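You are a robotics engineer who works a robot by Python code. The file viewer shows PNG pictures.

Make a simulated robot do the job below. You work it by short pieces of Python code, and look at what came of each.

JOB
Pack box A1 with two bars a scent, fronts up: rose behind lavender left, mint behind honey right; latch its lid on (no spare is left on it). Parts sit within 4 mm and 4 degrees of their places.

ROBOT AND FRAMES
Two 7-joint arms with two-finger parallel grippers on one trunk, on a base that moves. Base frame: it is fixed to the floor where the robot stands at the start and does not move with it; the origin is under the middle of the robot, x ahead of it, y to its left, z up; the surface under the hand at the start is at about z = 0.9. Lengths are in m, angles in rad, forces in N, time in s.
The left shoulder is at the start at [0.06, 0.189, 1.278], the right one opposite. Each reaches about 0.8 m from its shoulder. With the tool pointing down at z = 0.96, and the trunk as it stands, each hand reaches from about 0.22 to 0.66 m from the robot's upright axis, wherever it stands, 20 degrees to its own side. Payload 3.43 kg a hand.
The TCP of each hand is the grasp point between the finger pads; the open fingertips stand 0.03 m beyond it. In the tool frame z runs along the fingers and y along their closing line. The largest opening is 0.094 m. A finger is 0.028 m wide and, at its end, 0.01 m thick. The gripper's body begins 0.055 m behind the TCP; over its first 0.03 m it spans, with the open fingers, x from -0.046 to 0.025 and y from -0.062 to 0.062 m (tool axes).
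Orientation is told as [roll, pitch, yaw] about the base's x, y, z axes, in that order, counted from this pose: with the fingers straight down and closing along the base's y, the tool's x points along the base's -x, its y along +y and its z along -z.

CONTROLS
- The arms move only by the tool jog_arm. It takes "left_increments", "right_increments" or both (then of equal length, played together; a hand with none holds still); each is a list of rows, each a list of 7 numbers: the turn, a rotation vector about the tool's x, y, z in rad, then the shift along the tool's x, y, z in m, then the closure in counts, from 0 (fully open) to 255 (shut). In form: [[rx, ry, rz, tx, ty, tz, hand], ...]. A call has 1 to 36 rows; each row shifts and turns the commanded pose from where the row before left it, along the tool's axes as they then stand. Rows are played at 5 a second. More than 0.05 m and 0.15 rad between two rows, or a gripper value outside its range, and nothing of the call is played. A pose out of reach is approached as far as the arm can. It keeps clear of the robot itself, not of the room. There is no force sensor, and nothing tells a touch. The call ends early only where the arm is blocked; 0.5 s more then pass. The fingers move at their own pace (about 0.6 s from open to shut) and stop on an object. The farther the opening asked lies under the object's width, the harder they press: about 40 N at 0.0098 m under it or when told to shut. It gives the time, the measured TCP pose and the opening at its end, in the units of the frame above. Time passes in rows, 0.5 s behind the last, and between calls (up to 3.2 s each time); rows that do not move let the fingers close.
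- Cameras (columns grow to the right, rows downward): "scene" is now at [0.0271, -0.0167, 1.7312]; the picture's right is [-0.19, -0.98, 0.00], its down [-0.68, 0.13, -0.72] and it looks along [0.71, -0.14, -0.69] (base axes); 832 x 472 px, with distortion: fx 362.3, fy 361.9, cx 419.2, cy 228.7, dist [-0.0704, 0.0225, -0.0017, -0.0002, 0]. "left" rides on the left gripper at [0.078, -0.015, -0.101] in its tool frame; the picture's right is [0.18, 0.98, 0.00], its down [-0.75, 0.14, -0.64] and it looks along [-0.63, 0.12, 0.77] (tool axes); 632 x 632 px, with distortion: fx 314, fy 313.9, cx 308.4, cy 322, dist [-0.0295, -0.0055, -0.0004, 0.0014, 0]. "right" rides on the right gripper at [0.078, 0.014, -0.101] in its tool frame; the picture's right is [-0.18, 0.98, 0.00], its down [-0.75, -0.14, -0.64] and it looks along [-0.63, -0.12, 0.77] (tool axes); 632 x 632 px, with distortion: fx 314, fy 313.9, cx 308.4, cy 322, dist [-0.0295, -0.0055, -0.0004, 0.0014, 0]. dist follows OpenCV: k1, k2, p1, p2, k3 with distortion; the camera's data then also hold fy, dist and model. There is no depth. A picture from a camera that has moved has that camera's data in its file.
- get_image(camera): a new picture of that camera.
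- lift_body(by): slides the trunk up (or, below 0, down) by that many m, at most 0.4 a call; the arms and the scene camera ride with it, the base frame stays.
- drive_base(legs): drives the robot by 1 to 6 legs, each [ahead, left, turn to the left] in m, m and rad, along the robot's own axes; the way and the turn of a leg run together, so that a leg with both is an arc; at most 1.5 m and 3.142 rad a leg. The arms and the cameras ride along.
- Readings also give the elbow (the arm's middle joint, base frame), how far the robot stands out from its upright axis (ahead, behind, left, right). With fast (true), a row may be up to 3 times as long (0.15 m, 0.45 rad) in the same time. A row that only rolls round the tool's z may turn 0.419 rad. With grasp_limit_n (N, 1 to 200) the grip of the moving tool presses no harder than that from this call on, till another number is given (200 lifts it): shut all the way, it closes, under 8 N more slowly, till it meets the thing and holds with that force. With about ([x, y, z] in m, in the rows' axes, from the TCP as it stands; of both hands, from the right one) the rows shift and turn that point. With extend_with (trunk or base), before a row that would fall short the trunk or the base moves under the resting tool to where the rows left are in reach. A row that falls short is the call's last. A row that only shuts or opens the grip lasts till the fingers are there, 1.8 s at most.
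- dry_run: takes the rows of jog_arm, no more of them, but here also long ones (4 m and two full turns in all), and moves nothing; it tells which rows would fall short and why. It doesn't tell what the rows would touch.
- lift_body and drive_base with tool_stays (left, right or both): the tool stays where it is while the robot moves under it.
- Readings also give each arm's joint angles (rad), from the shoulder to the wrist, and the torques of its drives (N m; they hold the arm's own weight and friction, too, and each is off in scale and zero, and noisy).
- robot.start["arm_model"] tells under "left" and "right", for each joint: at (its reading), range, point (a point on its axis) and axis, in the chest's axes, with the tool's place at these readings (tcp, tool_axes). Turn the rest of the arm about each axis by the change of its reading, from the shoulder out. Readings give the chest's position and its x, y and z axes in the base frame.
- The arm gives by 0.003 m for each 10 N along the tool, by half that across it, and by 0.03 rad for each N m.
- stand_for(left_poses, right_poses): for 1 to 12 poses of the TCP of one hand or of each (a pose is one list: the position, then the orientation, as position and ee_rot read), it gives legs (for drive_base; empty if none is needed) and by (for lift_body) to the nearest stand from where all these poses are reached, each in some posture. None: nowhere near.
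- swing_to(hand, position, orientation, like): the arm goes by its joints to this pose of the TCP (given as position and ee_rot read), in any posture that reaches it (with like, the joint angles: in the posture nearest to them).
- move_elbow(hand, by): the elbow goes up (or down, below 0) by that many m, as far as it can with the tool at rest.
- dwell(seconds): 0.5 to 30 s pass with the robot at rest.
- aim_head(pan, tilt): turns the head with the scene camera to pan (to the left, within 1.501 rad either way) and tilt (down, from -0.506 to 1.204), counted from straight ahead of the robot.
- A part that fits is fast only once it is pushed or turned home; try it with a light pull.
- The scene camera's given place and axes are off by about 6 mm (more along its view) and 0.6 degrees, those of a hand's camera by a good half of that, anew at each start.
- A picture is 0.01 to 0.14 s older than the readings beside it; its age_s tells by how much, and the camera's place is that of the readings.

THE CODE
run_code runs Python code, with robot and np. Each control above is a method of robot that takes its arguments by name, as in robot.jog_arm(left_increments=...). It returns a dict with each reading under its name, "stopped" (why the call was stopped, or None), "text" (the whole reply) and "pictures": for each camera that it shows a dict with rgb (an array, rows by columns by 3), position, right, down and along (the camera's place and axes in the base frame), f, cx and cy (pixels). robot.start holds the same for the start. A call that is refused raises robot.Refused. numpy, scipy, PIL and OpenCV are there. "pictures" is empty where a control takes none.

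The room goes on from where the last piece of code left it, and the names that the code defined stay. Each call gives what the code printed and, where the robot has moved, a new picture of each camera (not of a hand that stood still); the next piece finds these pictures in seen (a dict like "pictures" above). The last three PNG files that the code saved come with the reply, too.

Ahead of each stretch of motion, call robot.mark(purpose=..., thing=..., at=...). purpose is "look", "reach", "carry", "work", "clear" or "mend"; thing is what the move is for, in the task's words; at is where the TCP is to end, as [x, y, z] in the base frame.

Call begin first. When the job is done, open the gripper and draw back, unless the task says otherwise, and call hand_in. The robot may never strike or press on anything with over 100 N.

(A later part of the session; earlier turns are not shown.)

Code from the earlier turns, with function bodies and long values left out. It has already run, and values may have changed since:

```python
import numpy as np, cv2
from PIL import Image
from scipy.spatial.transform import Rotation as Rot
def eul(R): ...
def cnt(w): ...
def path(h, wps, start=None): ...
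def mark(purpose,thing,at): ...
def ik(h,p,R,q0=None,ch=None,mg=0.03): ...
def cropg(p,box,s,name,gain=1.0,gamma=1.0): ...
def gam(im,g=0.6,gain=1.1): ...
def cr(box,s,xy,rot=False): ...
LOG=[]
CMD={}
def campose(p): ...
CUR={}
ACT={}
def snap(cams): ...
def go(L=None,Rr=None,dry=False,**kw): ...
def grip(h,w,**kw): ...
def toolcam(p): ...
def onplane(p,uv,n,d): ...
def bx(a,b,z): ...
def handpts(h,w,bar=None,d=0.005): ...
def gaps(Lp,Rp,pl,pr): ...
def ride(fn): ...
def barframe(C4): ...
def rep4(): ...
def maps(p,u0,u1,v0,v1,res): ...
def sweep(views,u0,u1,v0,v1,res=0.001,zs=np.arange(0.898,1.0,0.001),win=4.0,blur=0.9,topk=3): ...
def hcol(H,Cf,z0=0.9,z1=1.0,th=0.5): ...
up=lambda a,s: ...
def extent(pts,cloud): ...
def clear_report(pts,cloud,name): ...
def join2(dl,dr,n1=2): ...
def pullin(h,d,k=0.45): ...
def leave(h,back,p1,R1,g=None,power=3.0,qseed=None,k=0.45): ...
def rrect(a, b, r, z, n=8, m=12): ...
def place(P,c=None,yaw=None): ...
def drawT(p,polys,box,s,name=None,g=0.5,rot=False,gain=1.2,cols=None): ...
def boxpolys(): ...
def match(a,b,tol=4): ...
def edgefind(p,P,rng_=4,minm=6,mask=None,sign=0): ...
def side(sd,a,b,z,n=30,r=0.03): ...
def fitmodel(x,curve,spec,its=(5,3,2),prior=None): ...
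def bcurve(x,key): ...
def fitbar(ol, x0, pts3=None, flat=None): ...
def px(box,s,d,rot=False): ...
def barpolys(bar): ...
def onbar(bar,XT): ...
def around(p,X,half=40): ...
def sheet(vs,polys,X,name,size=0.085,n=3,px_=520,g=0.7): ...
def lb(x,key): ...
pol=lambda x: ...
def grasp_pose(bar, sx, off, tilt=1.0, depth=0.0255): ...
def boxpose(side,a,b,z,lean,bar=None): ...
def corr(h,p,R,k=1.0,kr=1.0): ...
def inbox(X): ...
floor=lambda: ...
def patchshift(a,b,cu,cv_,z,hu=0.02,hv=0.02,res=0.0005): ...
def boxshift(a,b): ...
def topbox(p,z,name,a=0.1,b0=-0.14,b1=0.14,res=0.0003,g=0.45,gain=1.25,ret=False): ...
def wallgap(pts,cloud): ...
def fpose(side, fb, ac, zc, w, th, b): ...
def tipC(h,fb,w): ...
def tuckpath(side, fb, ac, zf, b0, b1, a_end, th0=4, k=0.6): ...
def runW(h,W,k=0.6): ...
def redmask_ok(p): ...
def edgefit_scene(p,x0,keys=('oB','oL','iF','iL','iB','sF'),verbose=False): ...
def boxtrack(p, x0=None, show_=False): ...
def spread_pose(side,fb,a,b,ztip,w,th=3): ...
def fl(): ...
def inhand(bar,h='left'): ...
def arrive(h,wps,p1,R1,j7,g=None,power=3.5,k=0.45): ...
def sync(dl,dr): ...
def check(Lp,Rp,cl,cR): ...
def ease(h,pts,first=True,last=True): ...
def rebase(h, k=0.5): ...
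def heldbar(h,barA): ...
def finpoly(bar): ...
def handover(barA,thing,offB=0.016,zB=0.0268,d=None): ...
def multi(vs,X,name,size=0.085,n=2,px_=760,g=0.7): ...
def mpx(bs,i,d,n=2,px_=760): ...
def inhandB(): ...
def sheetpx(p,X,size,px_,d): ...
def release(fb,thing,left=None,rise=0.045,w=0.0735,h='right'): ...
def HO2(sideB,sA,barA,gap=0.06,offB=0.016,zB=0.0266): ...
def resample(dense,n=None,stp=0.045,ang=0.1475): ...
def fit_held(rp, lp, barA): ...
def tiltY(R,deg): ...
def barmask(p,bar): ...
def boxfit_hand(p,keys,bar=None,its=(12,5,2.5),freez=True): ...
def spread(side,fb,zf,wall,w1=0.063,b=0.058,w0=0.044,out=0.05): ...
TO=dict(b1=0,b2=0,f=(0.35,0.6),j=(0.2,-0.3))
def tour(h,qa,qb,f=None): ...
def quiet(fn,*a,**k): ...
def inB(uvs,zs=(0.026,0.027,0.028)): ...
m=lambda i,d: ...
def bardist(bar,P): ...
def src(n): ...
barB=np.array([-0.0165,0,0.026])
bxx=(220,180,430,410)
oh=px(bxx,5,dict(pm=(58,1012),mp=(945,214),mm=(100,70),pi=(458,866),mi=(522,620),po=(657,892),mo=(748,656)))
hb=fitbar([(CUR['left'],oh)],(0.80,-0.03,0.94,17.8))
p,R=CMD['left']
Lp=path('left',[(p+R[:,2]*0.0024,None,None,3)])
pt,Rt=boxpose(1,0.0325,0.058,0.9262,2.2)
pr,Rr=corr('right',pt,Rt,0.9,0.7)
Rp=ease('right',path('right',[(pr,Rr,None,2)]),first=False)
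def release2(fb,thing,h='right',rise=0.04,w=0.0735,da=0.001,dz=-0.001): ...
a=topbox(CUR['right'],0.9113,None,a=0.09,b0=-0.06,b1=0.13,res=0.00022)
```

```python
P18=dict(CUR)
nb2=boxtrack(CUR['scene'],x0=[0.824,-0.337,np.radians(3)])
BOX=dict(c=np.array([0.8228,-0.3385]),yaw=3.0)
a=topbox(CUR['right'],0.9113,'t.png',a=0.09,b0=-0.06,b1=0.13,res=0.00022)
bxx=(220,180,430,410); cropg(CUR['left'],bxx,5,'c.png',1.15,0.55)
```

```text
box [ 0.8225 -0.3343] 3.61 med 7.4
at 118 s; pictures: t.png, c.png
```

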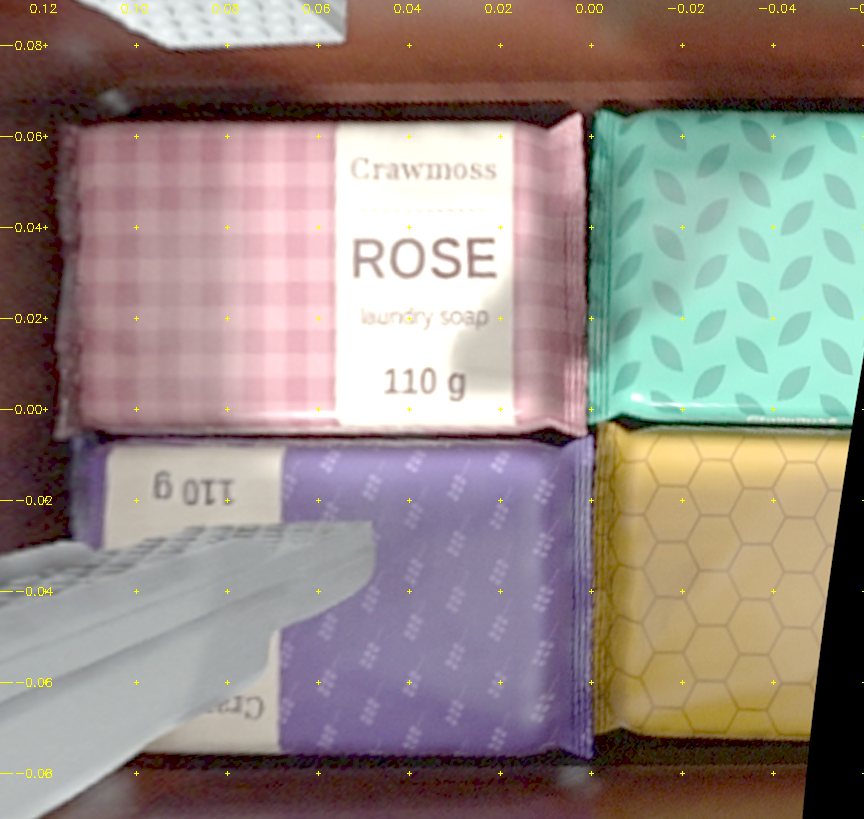

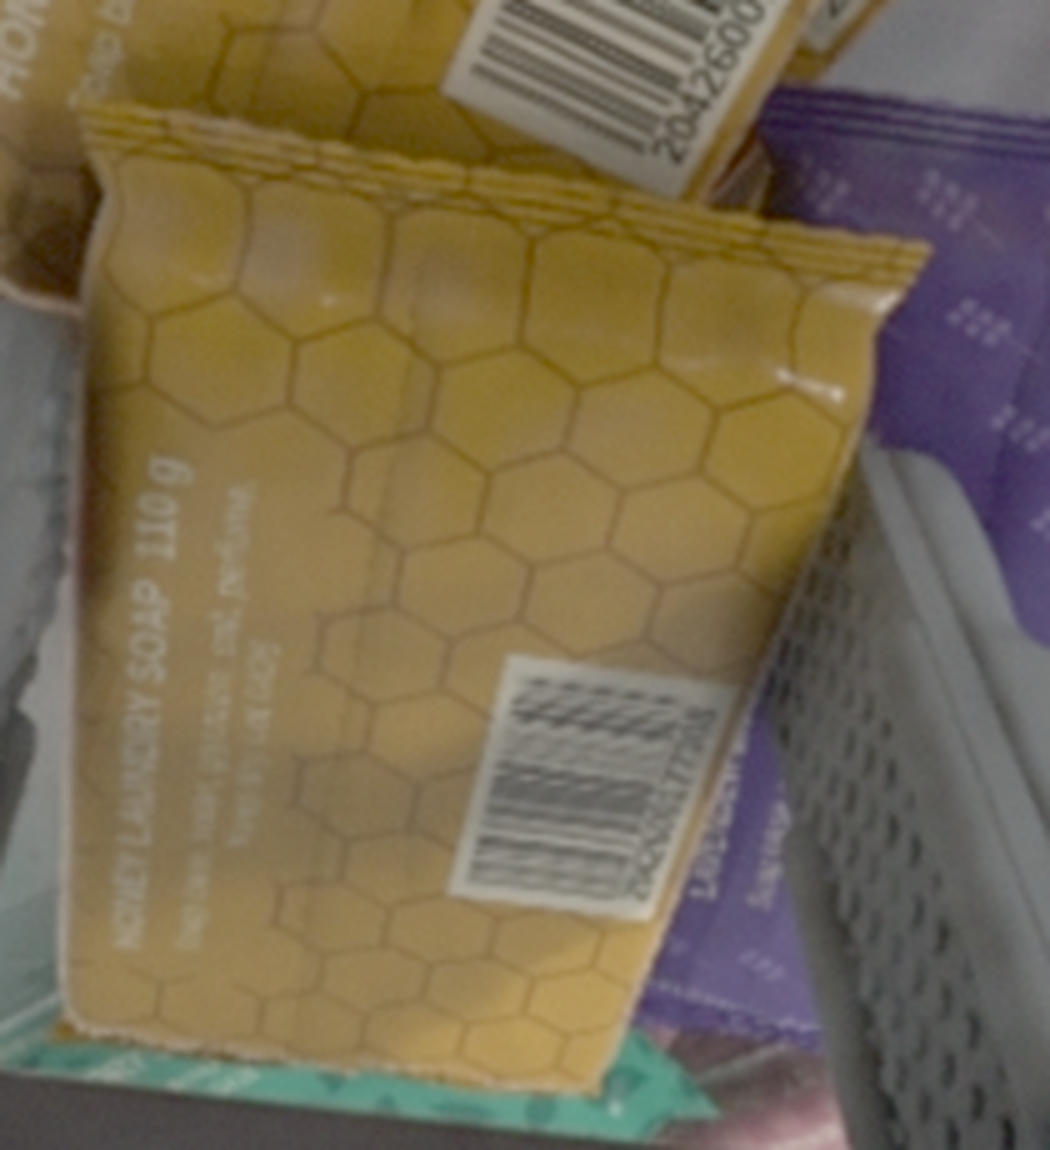

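```python
BOX=dict(c=np.array([0.8222,-0.3382]),yaw=3.4)
oh=px(bxx,5,dict(pm=(50,1036),mp=(933,243),mm=(78,100),pi=(448,893),mi=(509,654),po=(648,920),mo=(741,687)))
hb=fitbar([(CUR['left'],oh)],(0.80,-0.03,0.94,17.8)); barA=inhand(hb); print(barA[0],Rot.from_matrix(barA[1]).as_rotvec())
rebase('left');rebase('right')
def to_handover(sideB,sA,barA,liftL=0.07,upR=1.085,bl=0,br=0,wl=None):
    (pL,RL),(pR,RR)=HO2(sideB,sA,barA)
    p,R=CMD['left']; TO.update(b1=bl,b2=bl)
    dl=arrive('left',[(p+[0,0,liftL],None)] if wl is None else wl,pL,RL,-1.5 if sA>0 else 1.6)
    p,R=CMD['right']; TO.update(b1=br,b2=br); l=inbox(p)[0]
    dr=arrive('right',[(bx(l[0]*0.6,l[1],upR),None,cnt(0.08))],pR,RR,-1.5 if sideB>0 else 1.6,g=cnt(0.086))
    Lp,Rp=sync(dl,dr); return ease('left',Lp),ease('right',Rp)
Lp,Rp=to_handover(-1,1,barA)
cl=handpts('left',0.069,(barA[0][0],barA[0][2])); cR=handpts('right',0.086)
print(check(Lp,Rp,cl,cR))
```

```text
bar [ 0.801  -0.0354  0.9412] yaw a 18.9 slope a,b [ 0.2 -0.6] res 0.9 0.39
[-0.0234  0.      0.0262] [ 0.     -0.0096  0.    ]
left qa [-0.2898  0.6976  0.4582  1.6945  0.0745  0.2831  0.5367] q1 [ 0.1376  0.6788  0.6524  1.7902 -1.6994 -1.5737 -1.5517] 0.0 0.0
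right qa [-0.0267  0.6121  0.4458  1.6093  0.0048  0.4336 -1.6322] q1 [ 0.3774  0.6513  0.6837  1.8496 -1.9475 -1.5546  1.53  ] 0.0 0.0
gaps [0.161 0.161 0.161 0.177 0.193 0.205 0.218 0.234 0.249 0.257 0.261 0.267 0.273 0.28  0.288 0.297 0.3   0.3   0.297 0.294 0.276 0.254 0.229 0.204
 0.177 0.14  0.106 0.077 0.055 0.041 0.032 0.027 0.028 0.035 0.044 0.049]
L min z [0.943 0.967 1.002 1.018 1.033 1.049 1.064 1.078 1.091 1.099 1.104 1.107 1.109 1.112 1.115 1.119 1.122 1.125 1.128 1.131 1.133 1.136 1.138 1.139
 1.14  1.142 1.143 1.144 1.144 1.144 1.145 1.145 1.145 1.145 1.145 1.145] max u 0.897 v -0.151 0.162
R min z [0.975 1.004 1.048 1.062 1.071 1.08  1.088 1.096 1.103 1.109 1.115 1.121 1.126 1.13  1.133 1.138 1.142 1.143 1.143 1.142 1.141 1.139 1.138 1.136
 1.135 1.135 1.135 1.135 1.135 1.136 1.135 1.136 1.136 1.136 1.137 1.137] max u 0.897 v -0.45 -0.166
wall [  13.5   19.7 9000.  9000.  9000.  9000.  9000.  9000.  9000.  9000.  9000.  9000.  9000.  9000.  9000.  9000.  9000.  9000.  9000.  9000.  9000.
 9000.  9000.  9000.  9000.  9000.  9000.  9000.  9000.  9000.  9000.  9000.  9000.  9000.  9000.  9000. ]
36 every row is in reach
True
at 118 s; pictures: scene
```

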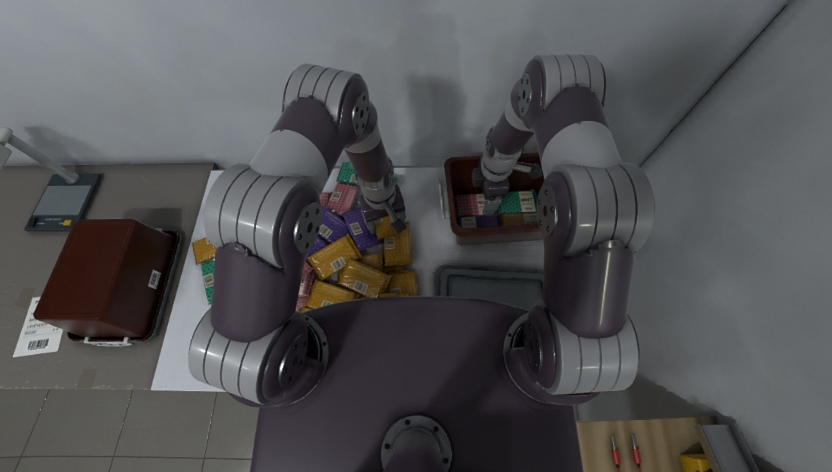

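```python
mark('carry','honey bar',Lp[-1][0]); go(Lp,Rp,grasp_limit_n=25); snap(['scene']); P19=dict(CUR)
hb=heldbar('left',barA)
a=drawT(CUR['right'],finpoly(hb),(150,100,482,432),2.4); b=drawT(CUR['left'],finpoly(hb),(150,100,482,432),2.4)
Image.fromarray(np.hstack([b,a])).save('lr.png')
```

```text
left at [ 0.7237 -0.0928  1.1954] ypr [-179.5    0.1   89.9] act-cmd [0.6 0.8 0.4] [ 0.05 -0.12 -0.  ] read-act [-0.7 -1.5  0.8] w 0.0684 q [0.138, 0.548, 0.915, 1.595, -1.698, -1.581, -1.489]
right at [ 0.683  -0.2056  1.1973] ypr [-0.1  0.  90.1] act-cmd [-1.   1.   2.3] [ 0.09  0.04 -0.07] read-act [-1.2 -0.2 -0.5] w 0.0858 q [0.377, 0.574, 0.846, 1.737, -1.948, -1.566, 1.553]
at 126 s; pictures: scene, right, left, lr.png
```

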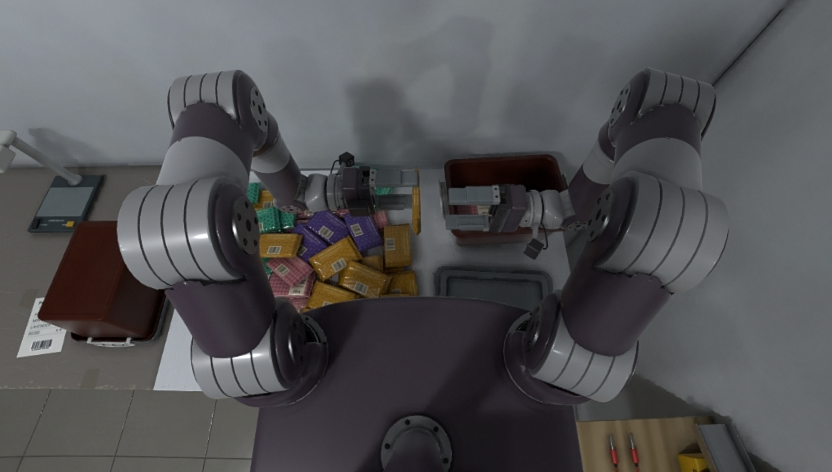

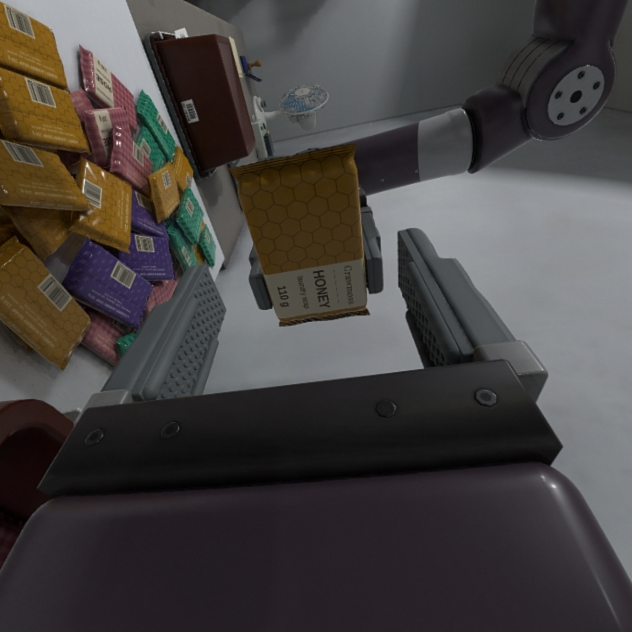

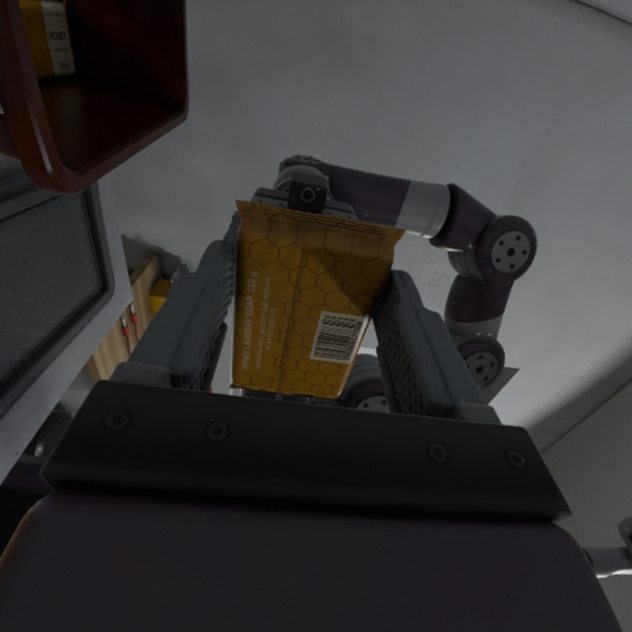

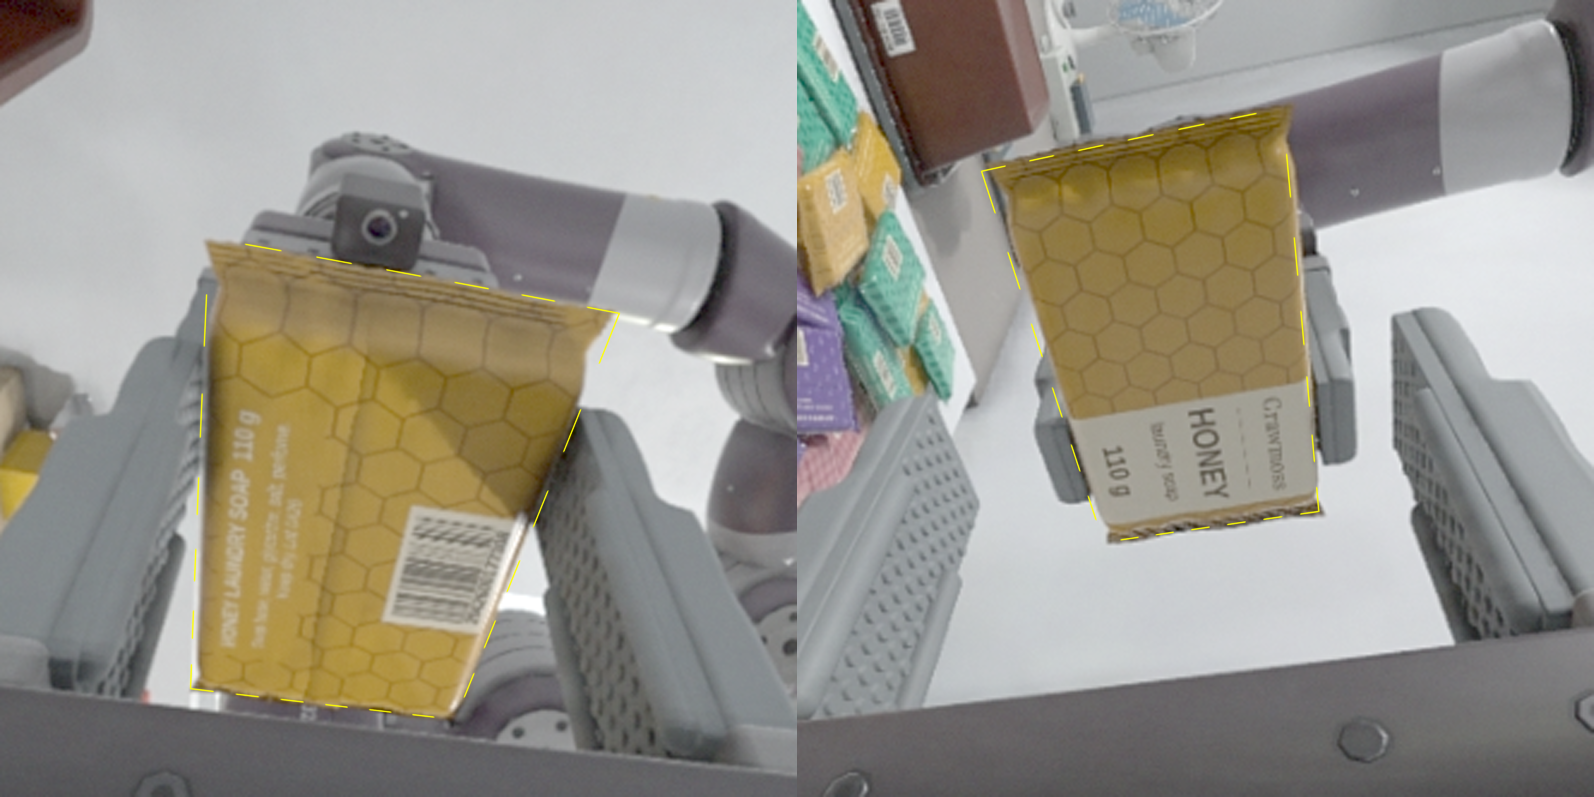

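```python
bb_=(150,100,482,432); f=lambda L:[None if x is None else cr(bb_,2.4,x) for x in L]
barA2=fit_held(f([(191,170),(496,105),(527,515),(311,543)]),f([(205,241),(615,313),(450,716),(192,686)]),barA); print(barA2[0])
barB=handover(barA2,'honey bar',zB=0.0265); print(barB); snap(['scene'])
cropg(CUR['right'],(180,140,420,400),4,'c.png',1.15,0.55)
```

```text
shift [-0.5 -1.9  1.8] [0.3 0.2 0.3] left off [-0.2  0.7 -2.2] rms 0.71 in right [-0.017  -0.0003  0.0846]
in left [-0.0241 -0.0004  0.0273]
[-0.0239  0.0018  0.028 ]
gap [0.012]
right at [ 0.6857 -0.1486  1.1958] ypr [ 0.5 -0.  90. ] act-cmd [ 0.7 -0.3  0.3] [0.01 0.15 0.16] read-act [-0.8  1.6  0.2] w 0.0858 q [0.171, 0.56, 0.86, 1.768, -1.751, -1.562, 1.52]
bar in right [-0.0147  0.0014  0.0274]
right at [ 0.6865 -0.1486  1.1974] ypr [ 0.5  0.2 90.1] act-cmd [ 1.5 -0.3  1.9] [0.14 0.36 0.12] read-act [-1.6  1.5 -1.5] w 0.0684 q [0.171, 0.562, 0.86, 1.768, -1.751, -1.562, 1.524]
left at [ 0.7228 -0.0931  1.1961] ypr [-179.8    0.    89.9] act-cmd [-0.4  0.5  1.1] [ 0.08 -0.02 -0.32] read-act [ 0.2 -1.   0.4] w 0.0844 q [0.138, 0.548, 0.913, 1.593, -1.703, -1.581, -1.484]
[-0.0138  0.      0.0274]
at 129 s; pictures: scene, right, left, c.png
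```

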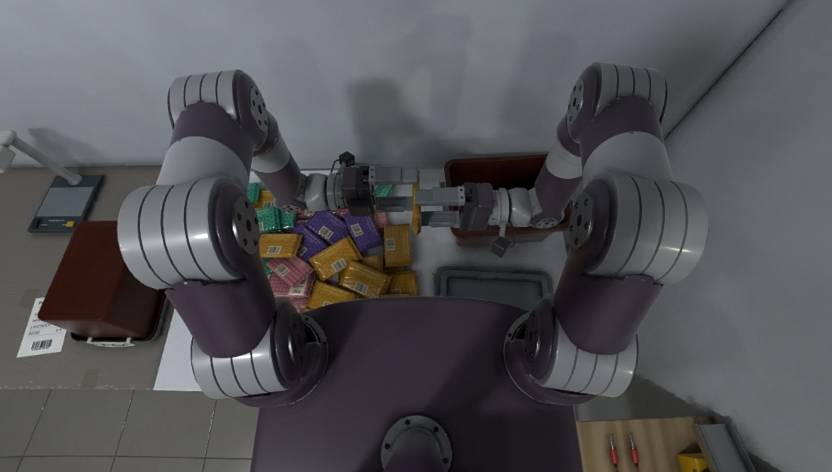

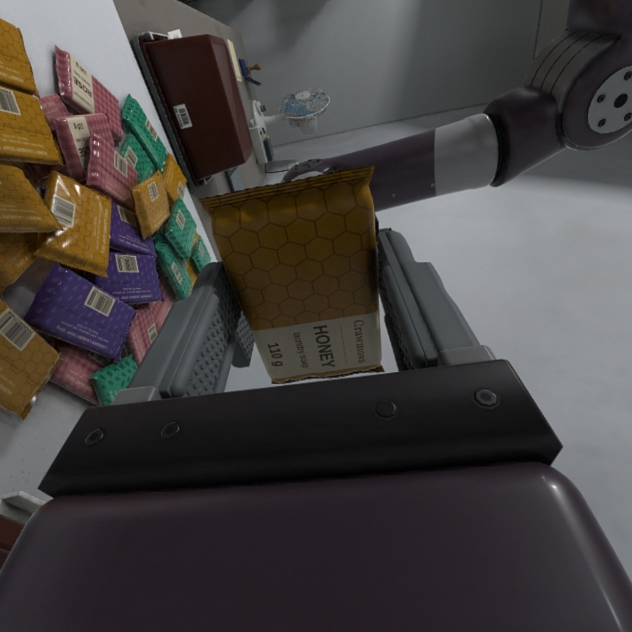

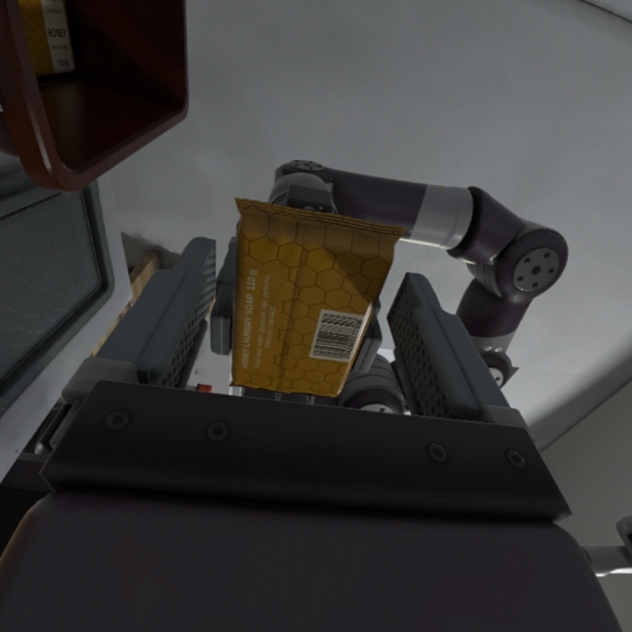

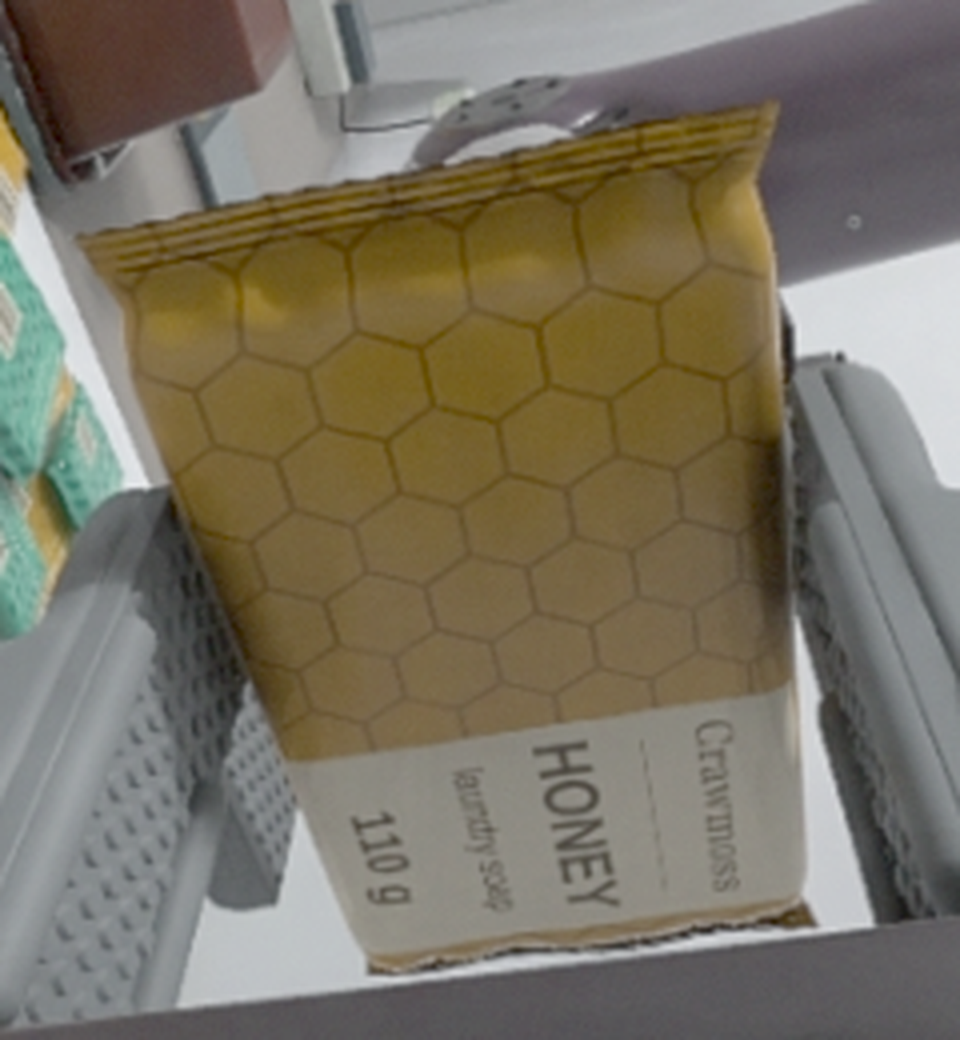

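```python
bxx=(180,140,420,400); inB([cr(bxx,4,(78,236)),cr(bxx,4,(779,100))])
tc=toolcam(CUR['right']); print(onplane(tc,[cr(bxx,4,(366,973)),cr(bxx,4,(818,926))],[0,0,1],0.0265))
for i,l in enumerate(LOG):
    pass
print(type(LOG),len(LOG))
try:
    for p in LOG:
        if p['cam']=='left':
            pa,Ra=campose(p); print(p['tag'],np.round(pa,3),np.round(eul(Ra)))
except Exception as e: print(e, LOG[0].keys() if hasattr(LOG[0],'keys') else LOG[0])
```

```text
0.026 [ 0.0439 -0.0336  0.0436  0.0349] 0.0684 centre x -0.0135
0.027 [ 0.0436 -0.034   0.0433  0.035 ] 0.069 centre x -0.0137
0.028 [ 0.0433 -0.0344  0.0431  0.0352] 0.0695 centre x -0.014
[[-0.0708 -0.0347  0.0265]
 [-0.0723  0.0348  0.0265]]
<class 'list'> 109
0 [0.374 0.267 1.094] [16.  0.  0.]
1 [0.378 0.541 1.197] [  5. -15.   0.]
2 [0.423 0.317 1.057] [-93.  -0.  -0.]
3 [0.421 0.318 0.944] [-94.   0.   2.]
4 [0.456 0.349 0.966] [-91.  -0.  -0.]
5 [0.487 0.378 0.96 ] [-92.  -0.  -0.]
6 [0.487 0.38  0.936] [-92.  -0.  -0.]
7 [0.488 0.379 0.935] [-92.  -0.  -0.]
8 [0.341 0.126 1.147] [-164.   -0.   90.]
10 [0.344 0.125 1.195] [-164.   -0.   90.]
11 [ 0.724 -0.095  1.197] [180.  -0.  90.]
15 [ 0.724 -0.096  1.196] [180.  -0.  90.]
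17 [0.74  0.436 1.067] [-60.  -0.  -1.]
19 [0.74  0.436 1.067] [-60.  -0.  -1.]
20 [0.741 0.441 0.977] [-65.  -2.   0.]
21 [0.746 0.443 0.952] [-65.  -2.   1.]
23 [0.746 0.444 0.953] [-65.  -2.   0.]
28 [ 0.721 -0.093  1.197] [-175.   -0.   90.]
32 [ 0.721 -0.093  1.198] [-175.   -0.   90.]
34 [0.769 0.297 1.055] [-73.  -2.   0.]
36 [0.772 0.301 1.01 ] [-73.  -1.   1.]
37 [0.77  0.299 0.983] [-73.  -1.   1.]
38 [0.77  0.298 0.982] [-73.  -1.   1.]
40 [ 0.679 -0.097  1.195] [ -0.  -0. -90.]
44 [ 0.677 -0.095  1.195] [ -0.   0. -90.]
46 [ 0.874 -0.111  1.07 ] [-11.  -0.   0.]
48 [ 0.88  -0.11   0.963] [-12.   0.  -0.]
49 [ 0.874 -0.11   0.937] [-12.  -0.   0.]
53 [ 0.874 -0.111  0.933] [-12.  -0.   0.]
56 [ 0.681 -0.096  1.196] [180.  -0.  90.]
60 [ 0.681 -0.094  1.194] [180.  -0.  90.]
62 [ 0.681 -0.094  1.194] [180.  -0.  90.]
63 [ 0.779 -0.039  1.049] [18.  0. -1.]
65 [ 0.78  -0.041  0.97 ] [18.  0. -1.]
67 [ 0.78  -0.041  0.968] [18.  0. -1.]
68 [ 0.779 -0.042  0.968] [18.  0. -1.]
72 [ 0.724 -0.093  1.195] [-179.    0.   90.]
76 [ 0.723 -0.093  1.196] [-180.    0.   90.]
at 129 s; pictures: none, as the robot has not moved
```

```python
barB=np.array([-0.0138,0,0.027])
def PP(c,t): return [p for p in LOG if p['cam']==c and p['tag']==str(t)][-1]
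print([(p['cam'][0]+p['tag']) for p in LOG if p['cam']!='left'])
X=np.array([0.79,0.31,0.94])
vs=[PP('left',17),PP('left',34),PP('left',37),PP('left',63),P19['right'],CUR['right']]
bs=multi(vs,X,'m.png',size=0.16,n=3,px_=600)
```

```text
['s0', 'r0', 's1', 'r1', 's2', 'r2', 'r8', 's9', 'r10', 'r11', 's12', 'r13', 'r14', 'r16', 'r17', 's18', 'r19', 'r20', 'r21', 's22', 'r23', 'r24', 's25', 'r26', 's27', 'r28', 's29', 'r30', 'r31', 'r33', 'r34', 's35', 'r36', 'r37', 'r38', 's39', 'r40', 's41', 'r42', 'r43', 'r45', 'r46', 's47', 'r48', 'r49', 's50', 'r51', 's52', 'r54', 's55', 'r56', 's57', 'r58', 'r59', 'r61', 's62', 'r62', 'r63', 's64', 'r65', 's66', 'r67', 's69', 'r70', 's71', 'r72', 's73', 'r74', 'r75', 'r77', 's78']
at 129 s; pictures: m.png
```

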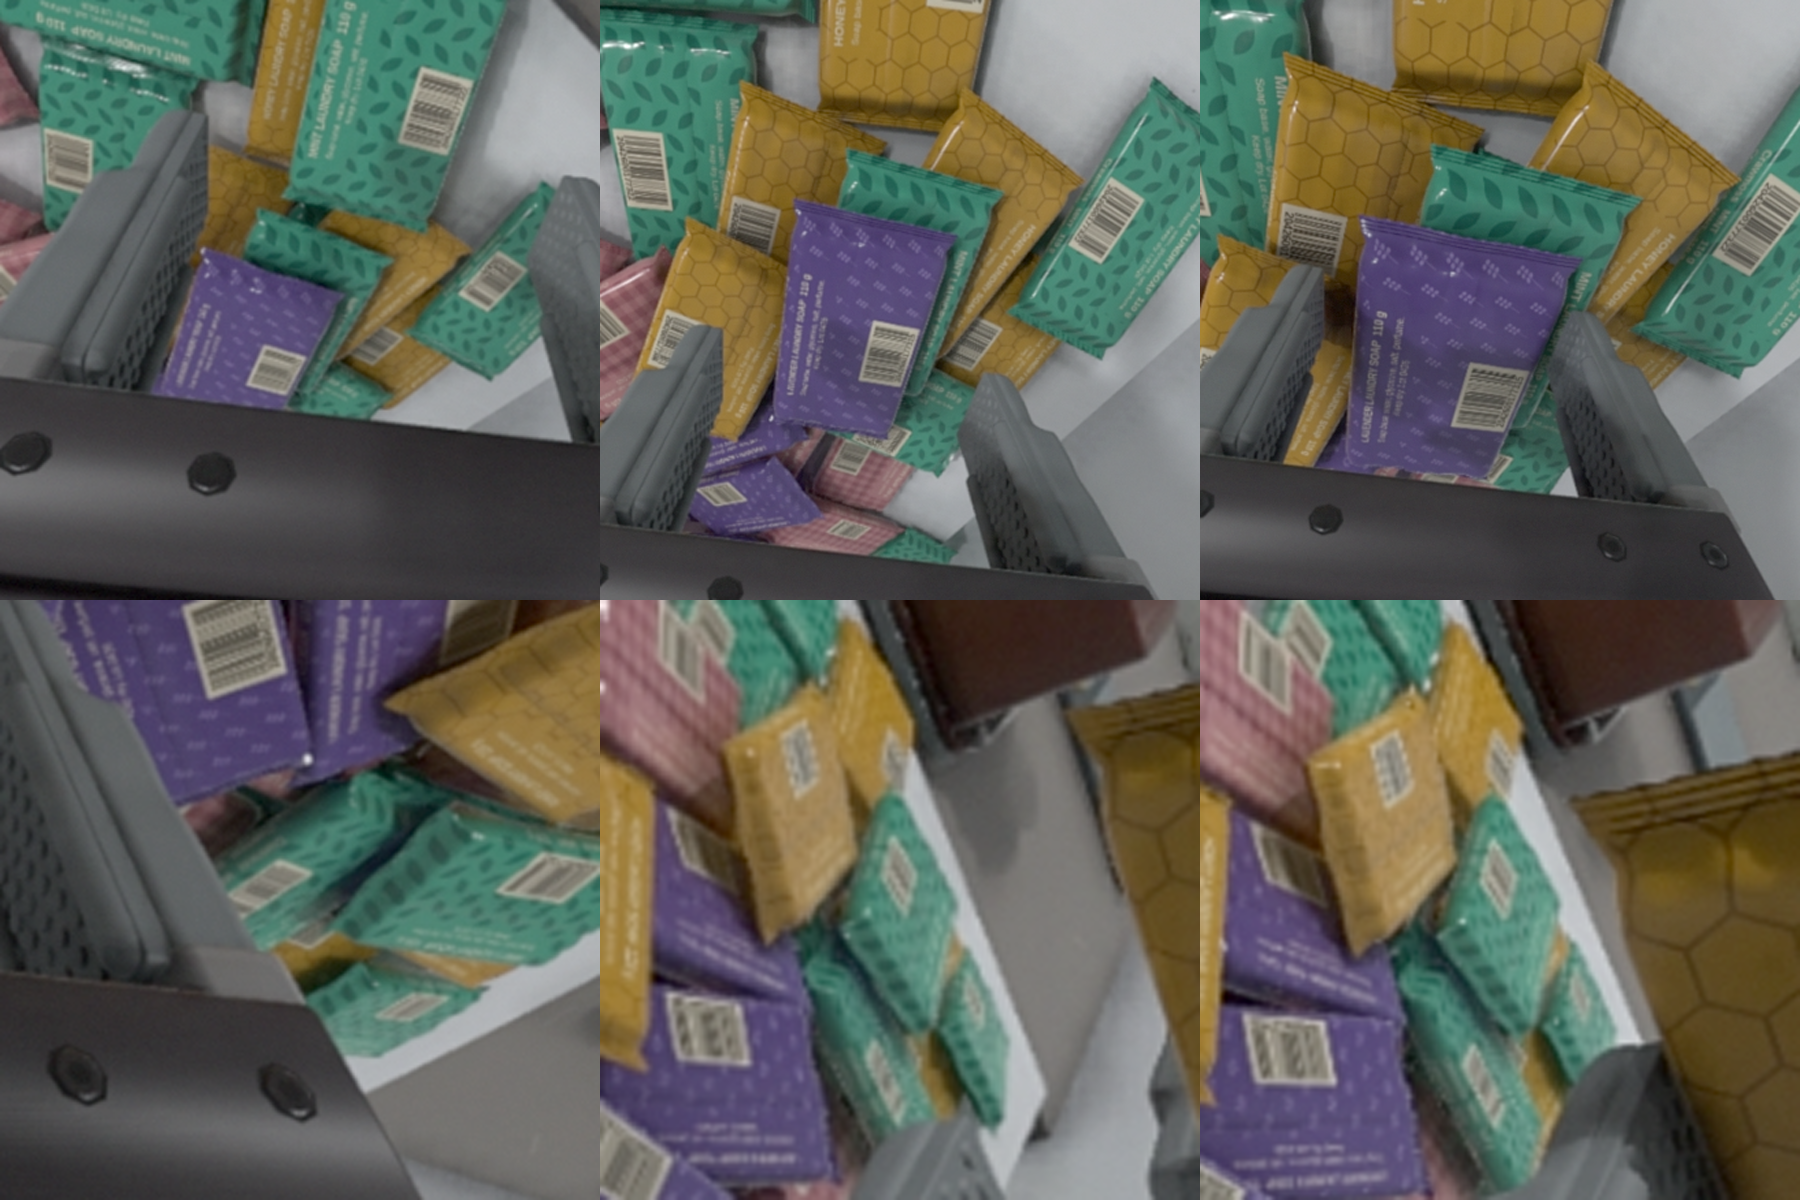

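```python
X=np.array([0.785,0.30,0.945])
vs=[PP('left',34),PP('left',37),PP('left',63),P19['right']]
bs=multi(vs,X,'m.png',size=0.075,n=2,px_=760)
```

```text
at 129 s; pictures: m.png
```

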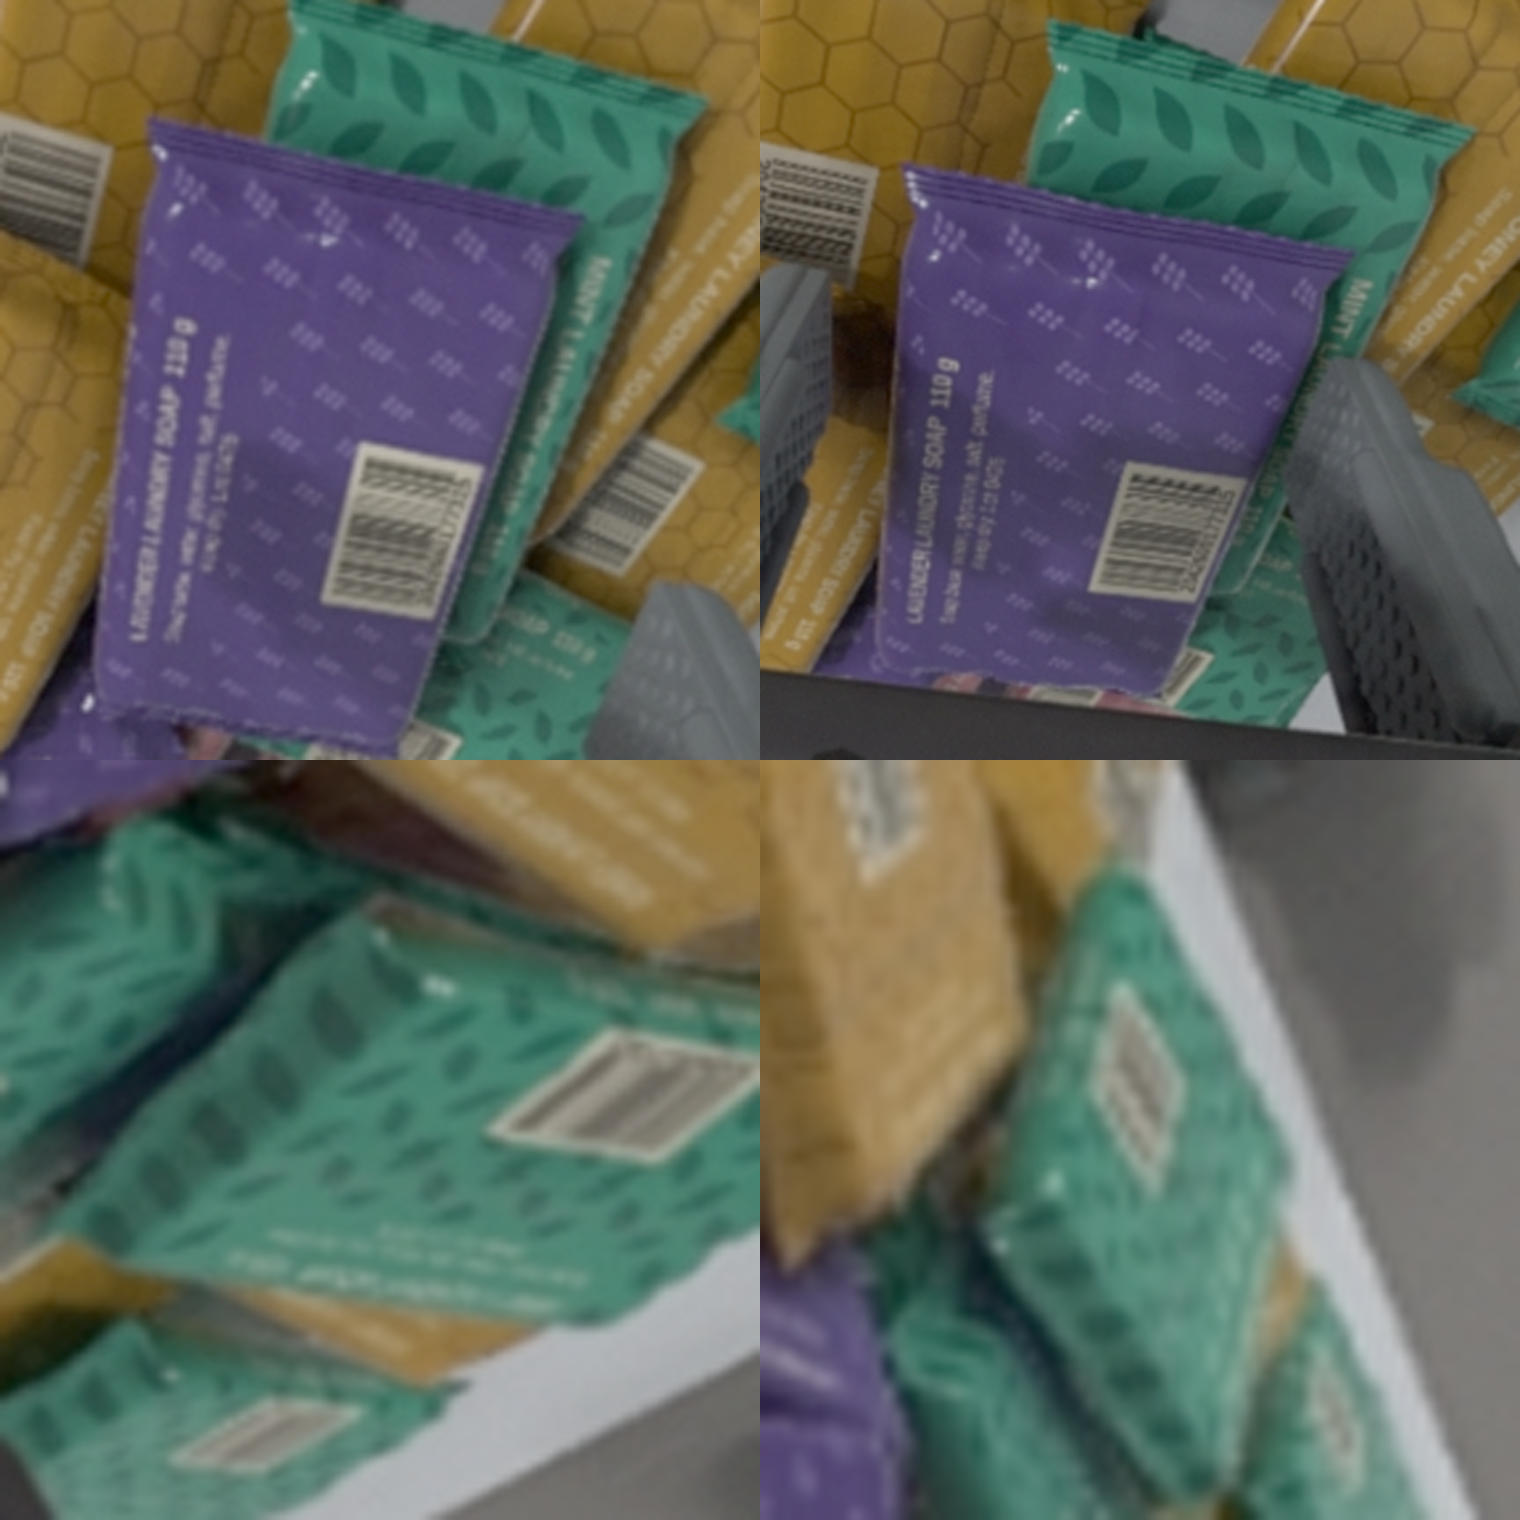

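```python
olm=[(vs[0],mpx(bs,0,dict(pm=(712,101)))),(vs[1],mpx(bs,1,dict(pp=(1047,18),pm=(1478,130)))),
     (vs[2],mpx(bs,2,dict(mo=(610,1028),mi=(488,1131),pi=(660,1165),mp=(365,900),mm=(50,1238)))),
     (vs[3],mpx(bs,3,dict(po=(1122,982),mo=(1090,1085),pi=(1188,1085),mi=(1150,1197),mp=(982,1215))))]
mint2=fitbar(olm,(0.785,0.30,0.941,107))
fitbar(olm[2:],(0.785,0.30,0.941,107))
sheet([PP('left',17),vs[0],vs[1],vs[2],vs[3],CUR['scene']],barpolys(mint2),mint2[0],'m.png',size=0.11,n=3,px_=600)
```

```text
bar [0.7907 0.2999 0.9402] yaw a 105.2 slope a,b [-0.2 -1.3] res 2.0 0.74
bar [0.7894 0.2898 0.9452] yaw a 103.5 slope a,b [-1.3 -1.9] res 2.9 0.73
at 129 s; pictures: m.png
```

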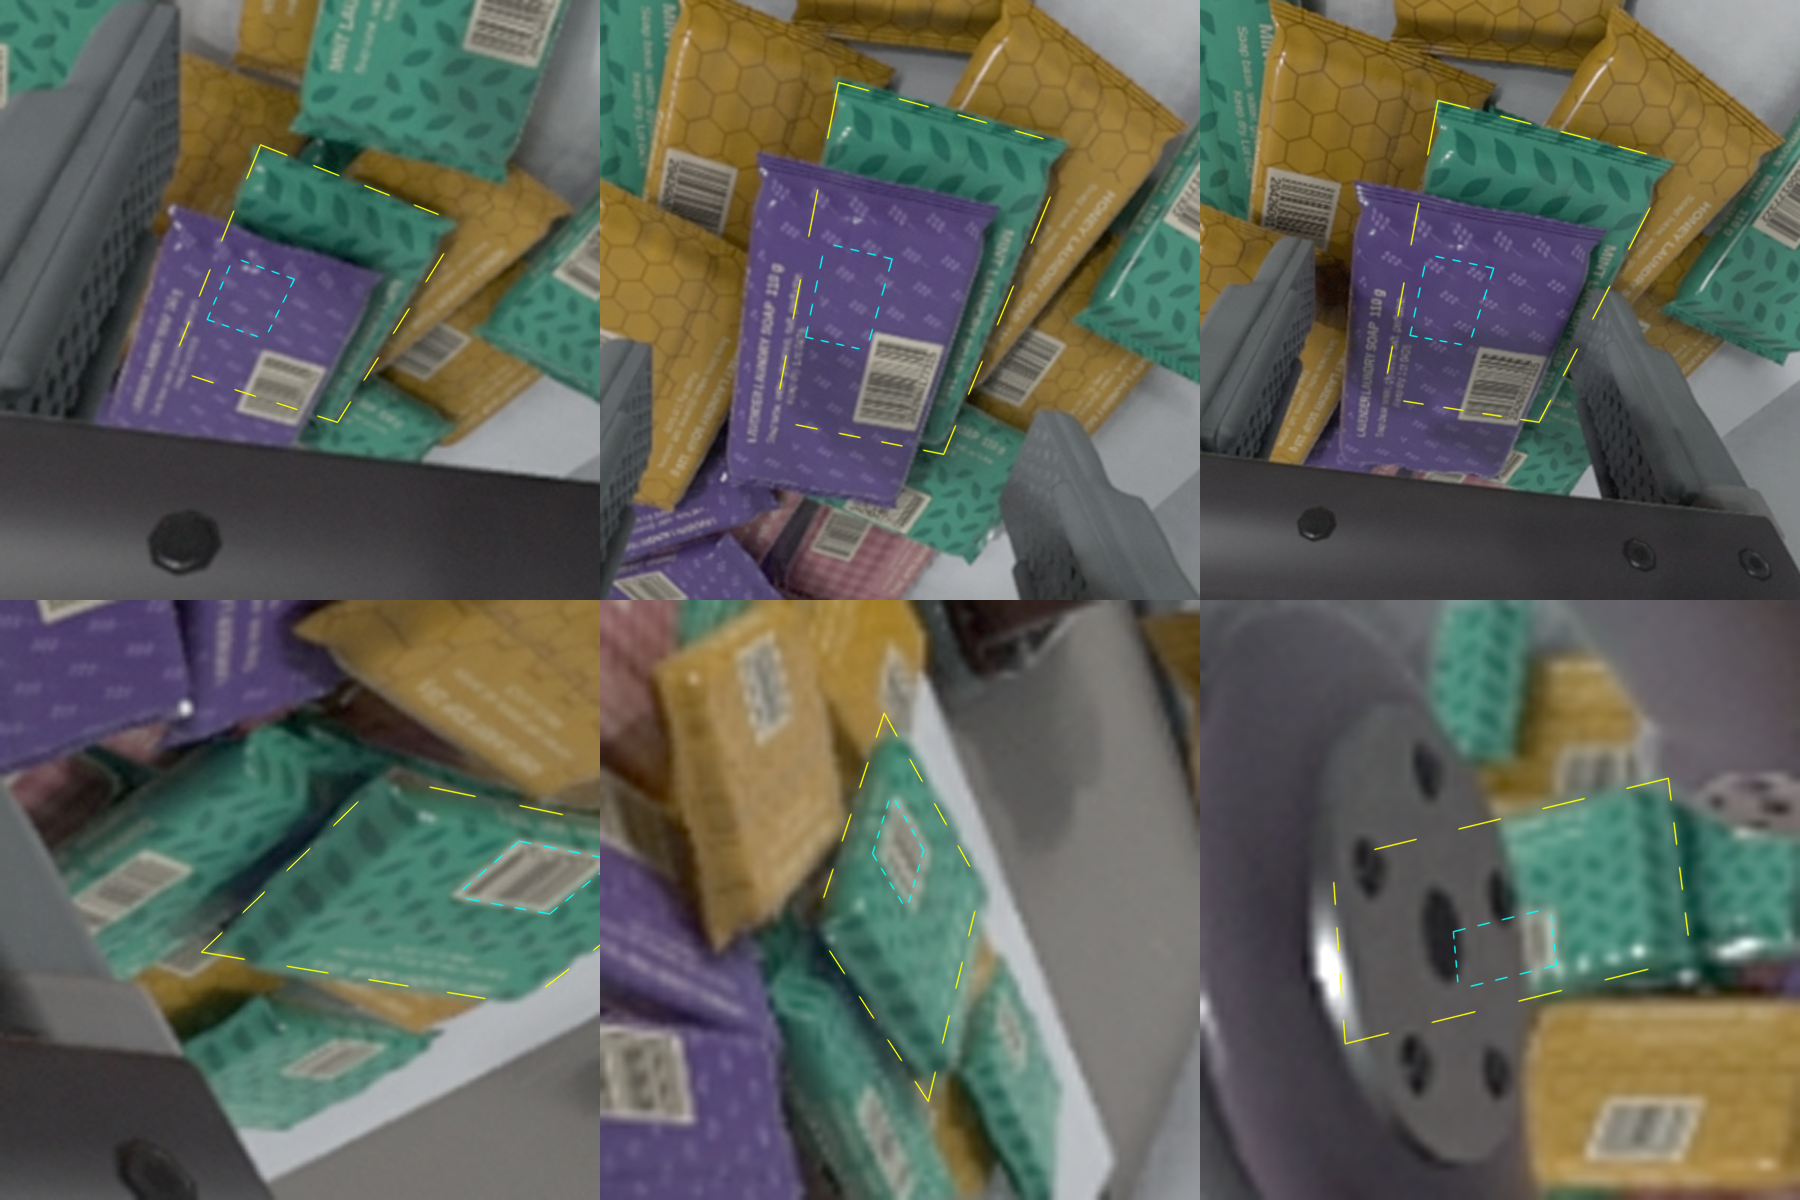

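```python
rebase('left');rebase('right')
def from_handover(pr,Rr,pl,Rl,gl=0.08,tr=((0.025,0.025),(0,0),(0.05,0.05),(-0.025,-0.025))):
    for b in tr:
        TO.update(b1=b[0],b2=b[1]); dr=leave('right',0.03,pr,Rr)
        TO.update(b1=0,b2=0); dl=leave('left',0.045,pl,Rl,g=cnt(gl))
        Lp,Rp=join2(dl,dr)
        if go(Lp,Rp,dry=True): break
    return Lp,Rp
p1,R1=boxpose(-1,-0.02,-0.058,1.075,-8)
pgL,RgL=grasp_pose(mint2,1,-0.023,depth=0.0265); print(p1,eul(R1),pgL,eul(RgL))
Lp,Rp=from_handover(p1,R1,pgL-RgL[:,2]*0.085,RgL)
cl=handpts('left',0.084); cR=handpts('right',0.069,(barB[0],barB[2]))
print(check(Lp,Rp,cl,cR))
pt,Rt=boxpose(-1,-0.033,-0.058,0.934,-12); print(ik('right',pt,Rt,[0,0.9,0.3,1.3,0,0.6,1.5]),wallgap([(pt,Rt,0)],handpts('right',0.0735)))
```

```text
[ 0.8086 -0.3833  1.1017] [-86.6   0.   -8. ] [0.784  0.322  0.9666] [-74.8238  -0.2488   1.3402]
right q1 [ 0.1777  0.6823  0.3564  1.5658 -0.0521  0.6734  1.377 ] 0.0 0.0
left q1 [ 0.6129  0.8192  0.3878  1.4392  0.0266  0.4745 -1.9428] 0.0 0.01
24 every row is in reach
gaps [0.028 0.065 0.064 0.071 0.084 0.102 0.124 0.155 0.196 0.245 0.284 0.31  0.339 0.369 0.387 0.402 0.415 0.428 0.439 0.451 0.465 0.483 0.509 0.548]
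L min z [1.139 1.139 1.138 1.138 1.138 1.138 1.137 1.137 1.137 1.136 1.135 1.133 1.129 1.125 1.12  1.113 1.105 1.094 1.087 1.08  1.074 1.065 1.044 1.02 ] max u 0.881 v -0.101 0.424
R min z [1.147 1.147 1.147 1.147 1.147 1.146 1.146 1.146 1.146 1.144 1.143 1.141 1.138 1.136 1.132 1.128 1.122 1.116 1.111 1.107 1.103 1.097 1.083 1.062] max u 0.881 v -0.483 -0.128
wall [9000. 9000. 9000. 9000. 9000. 9000. 9000. 9000. 9000. 9000. 9000. 9000. 9000. 9000. 9000. 9000. 9000. 9000. 9000. 9000. 9000. 9000. 9000. 9000.]
24 every row is in reach
True
(array([ 0.1761,  1.0686,  0.402 ,  1.3221, -0.0918,  0.5543,  1.4188]), np.float64(3.1813524443931936e-06), np.float64(0.0006945738252391252)) [2.8]
at 129 s; pictures: scene
```

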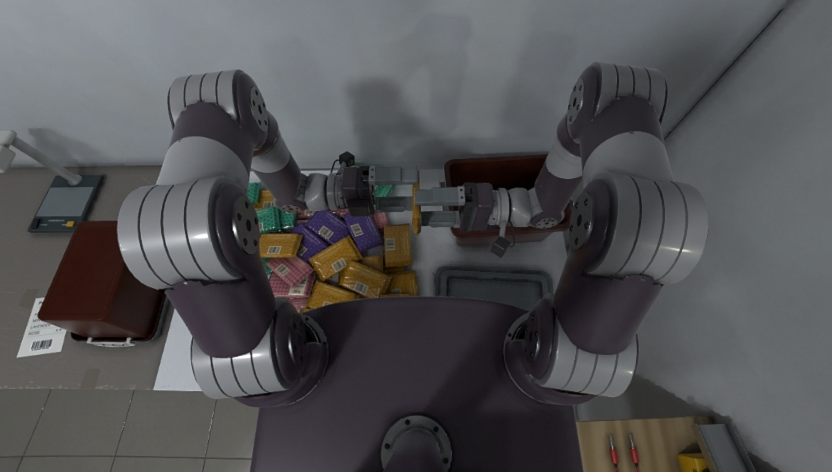

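```python
mark('carry','honey bar',pt)
go(Lp,Rp,grasp_limit_n=25); snap(['scene']); P20=dict(CUR)
nb=boxfit_hand(CUR['right'],['oF','oB','oR'],barB); nb2=boxtrack(CUR['scene'])
a=drawT(CUR['right'],fl(),(0,0,632,632),1.3)
b=drawT(CUR['left'],barpolys(mint2),(0,0,632,632),1.3)
Image.fromarray(np.hstack([b,a])).save('lr.png')
bxx=(170,90,470,390); cropg(CUR['left'],bxx,4,'c.png',1.15,0.6)
topbox(CUR['right'],0.9113,'t.png',a=0.09,b0=-0.13,b1=0.06,res=0.00022)
```

```text
left at [0.7849 0.3208 1.0486] ypr [-74.5  -0.4   1.3] act-cmd [ 2.9 -1.1 -2.9] [-0.11 -0.    0.29] read-act [ 0.3 -0.4  0.6] w 0.0804 q [0.611, 0.794, 0.429, 1.408, 0.028, 0.489, -1.936]
right at [ 0.8094 -0.3814  1.1017] ypr [-86.6  -0.2  -7.8] act-cmd [ 0.8  1.9 -0.1] [-0.14 -0.23  0.03] read-act [-0.7 -0.7  0.4] w 0.0684 q [0.176, 0.695, 0.291, 1.63, -0.054, 0.658, 1.381]
[('oF', 27, 0.1, 0.2), ('oB', 38, -0.0, 0.1)] [ 0.8202 -0.3371] 3.67 dz 1.0
box [ 0.8205 -0.3346] 3.5 med 3.0
at 135 s; pictures: scene, right, left, lr.png, c.png, t.png
```

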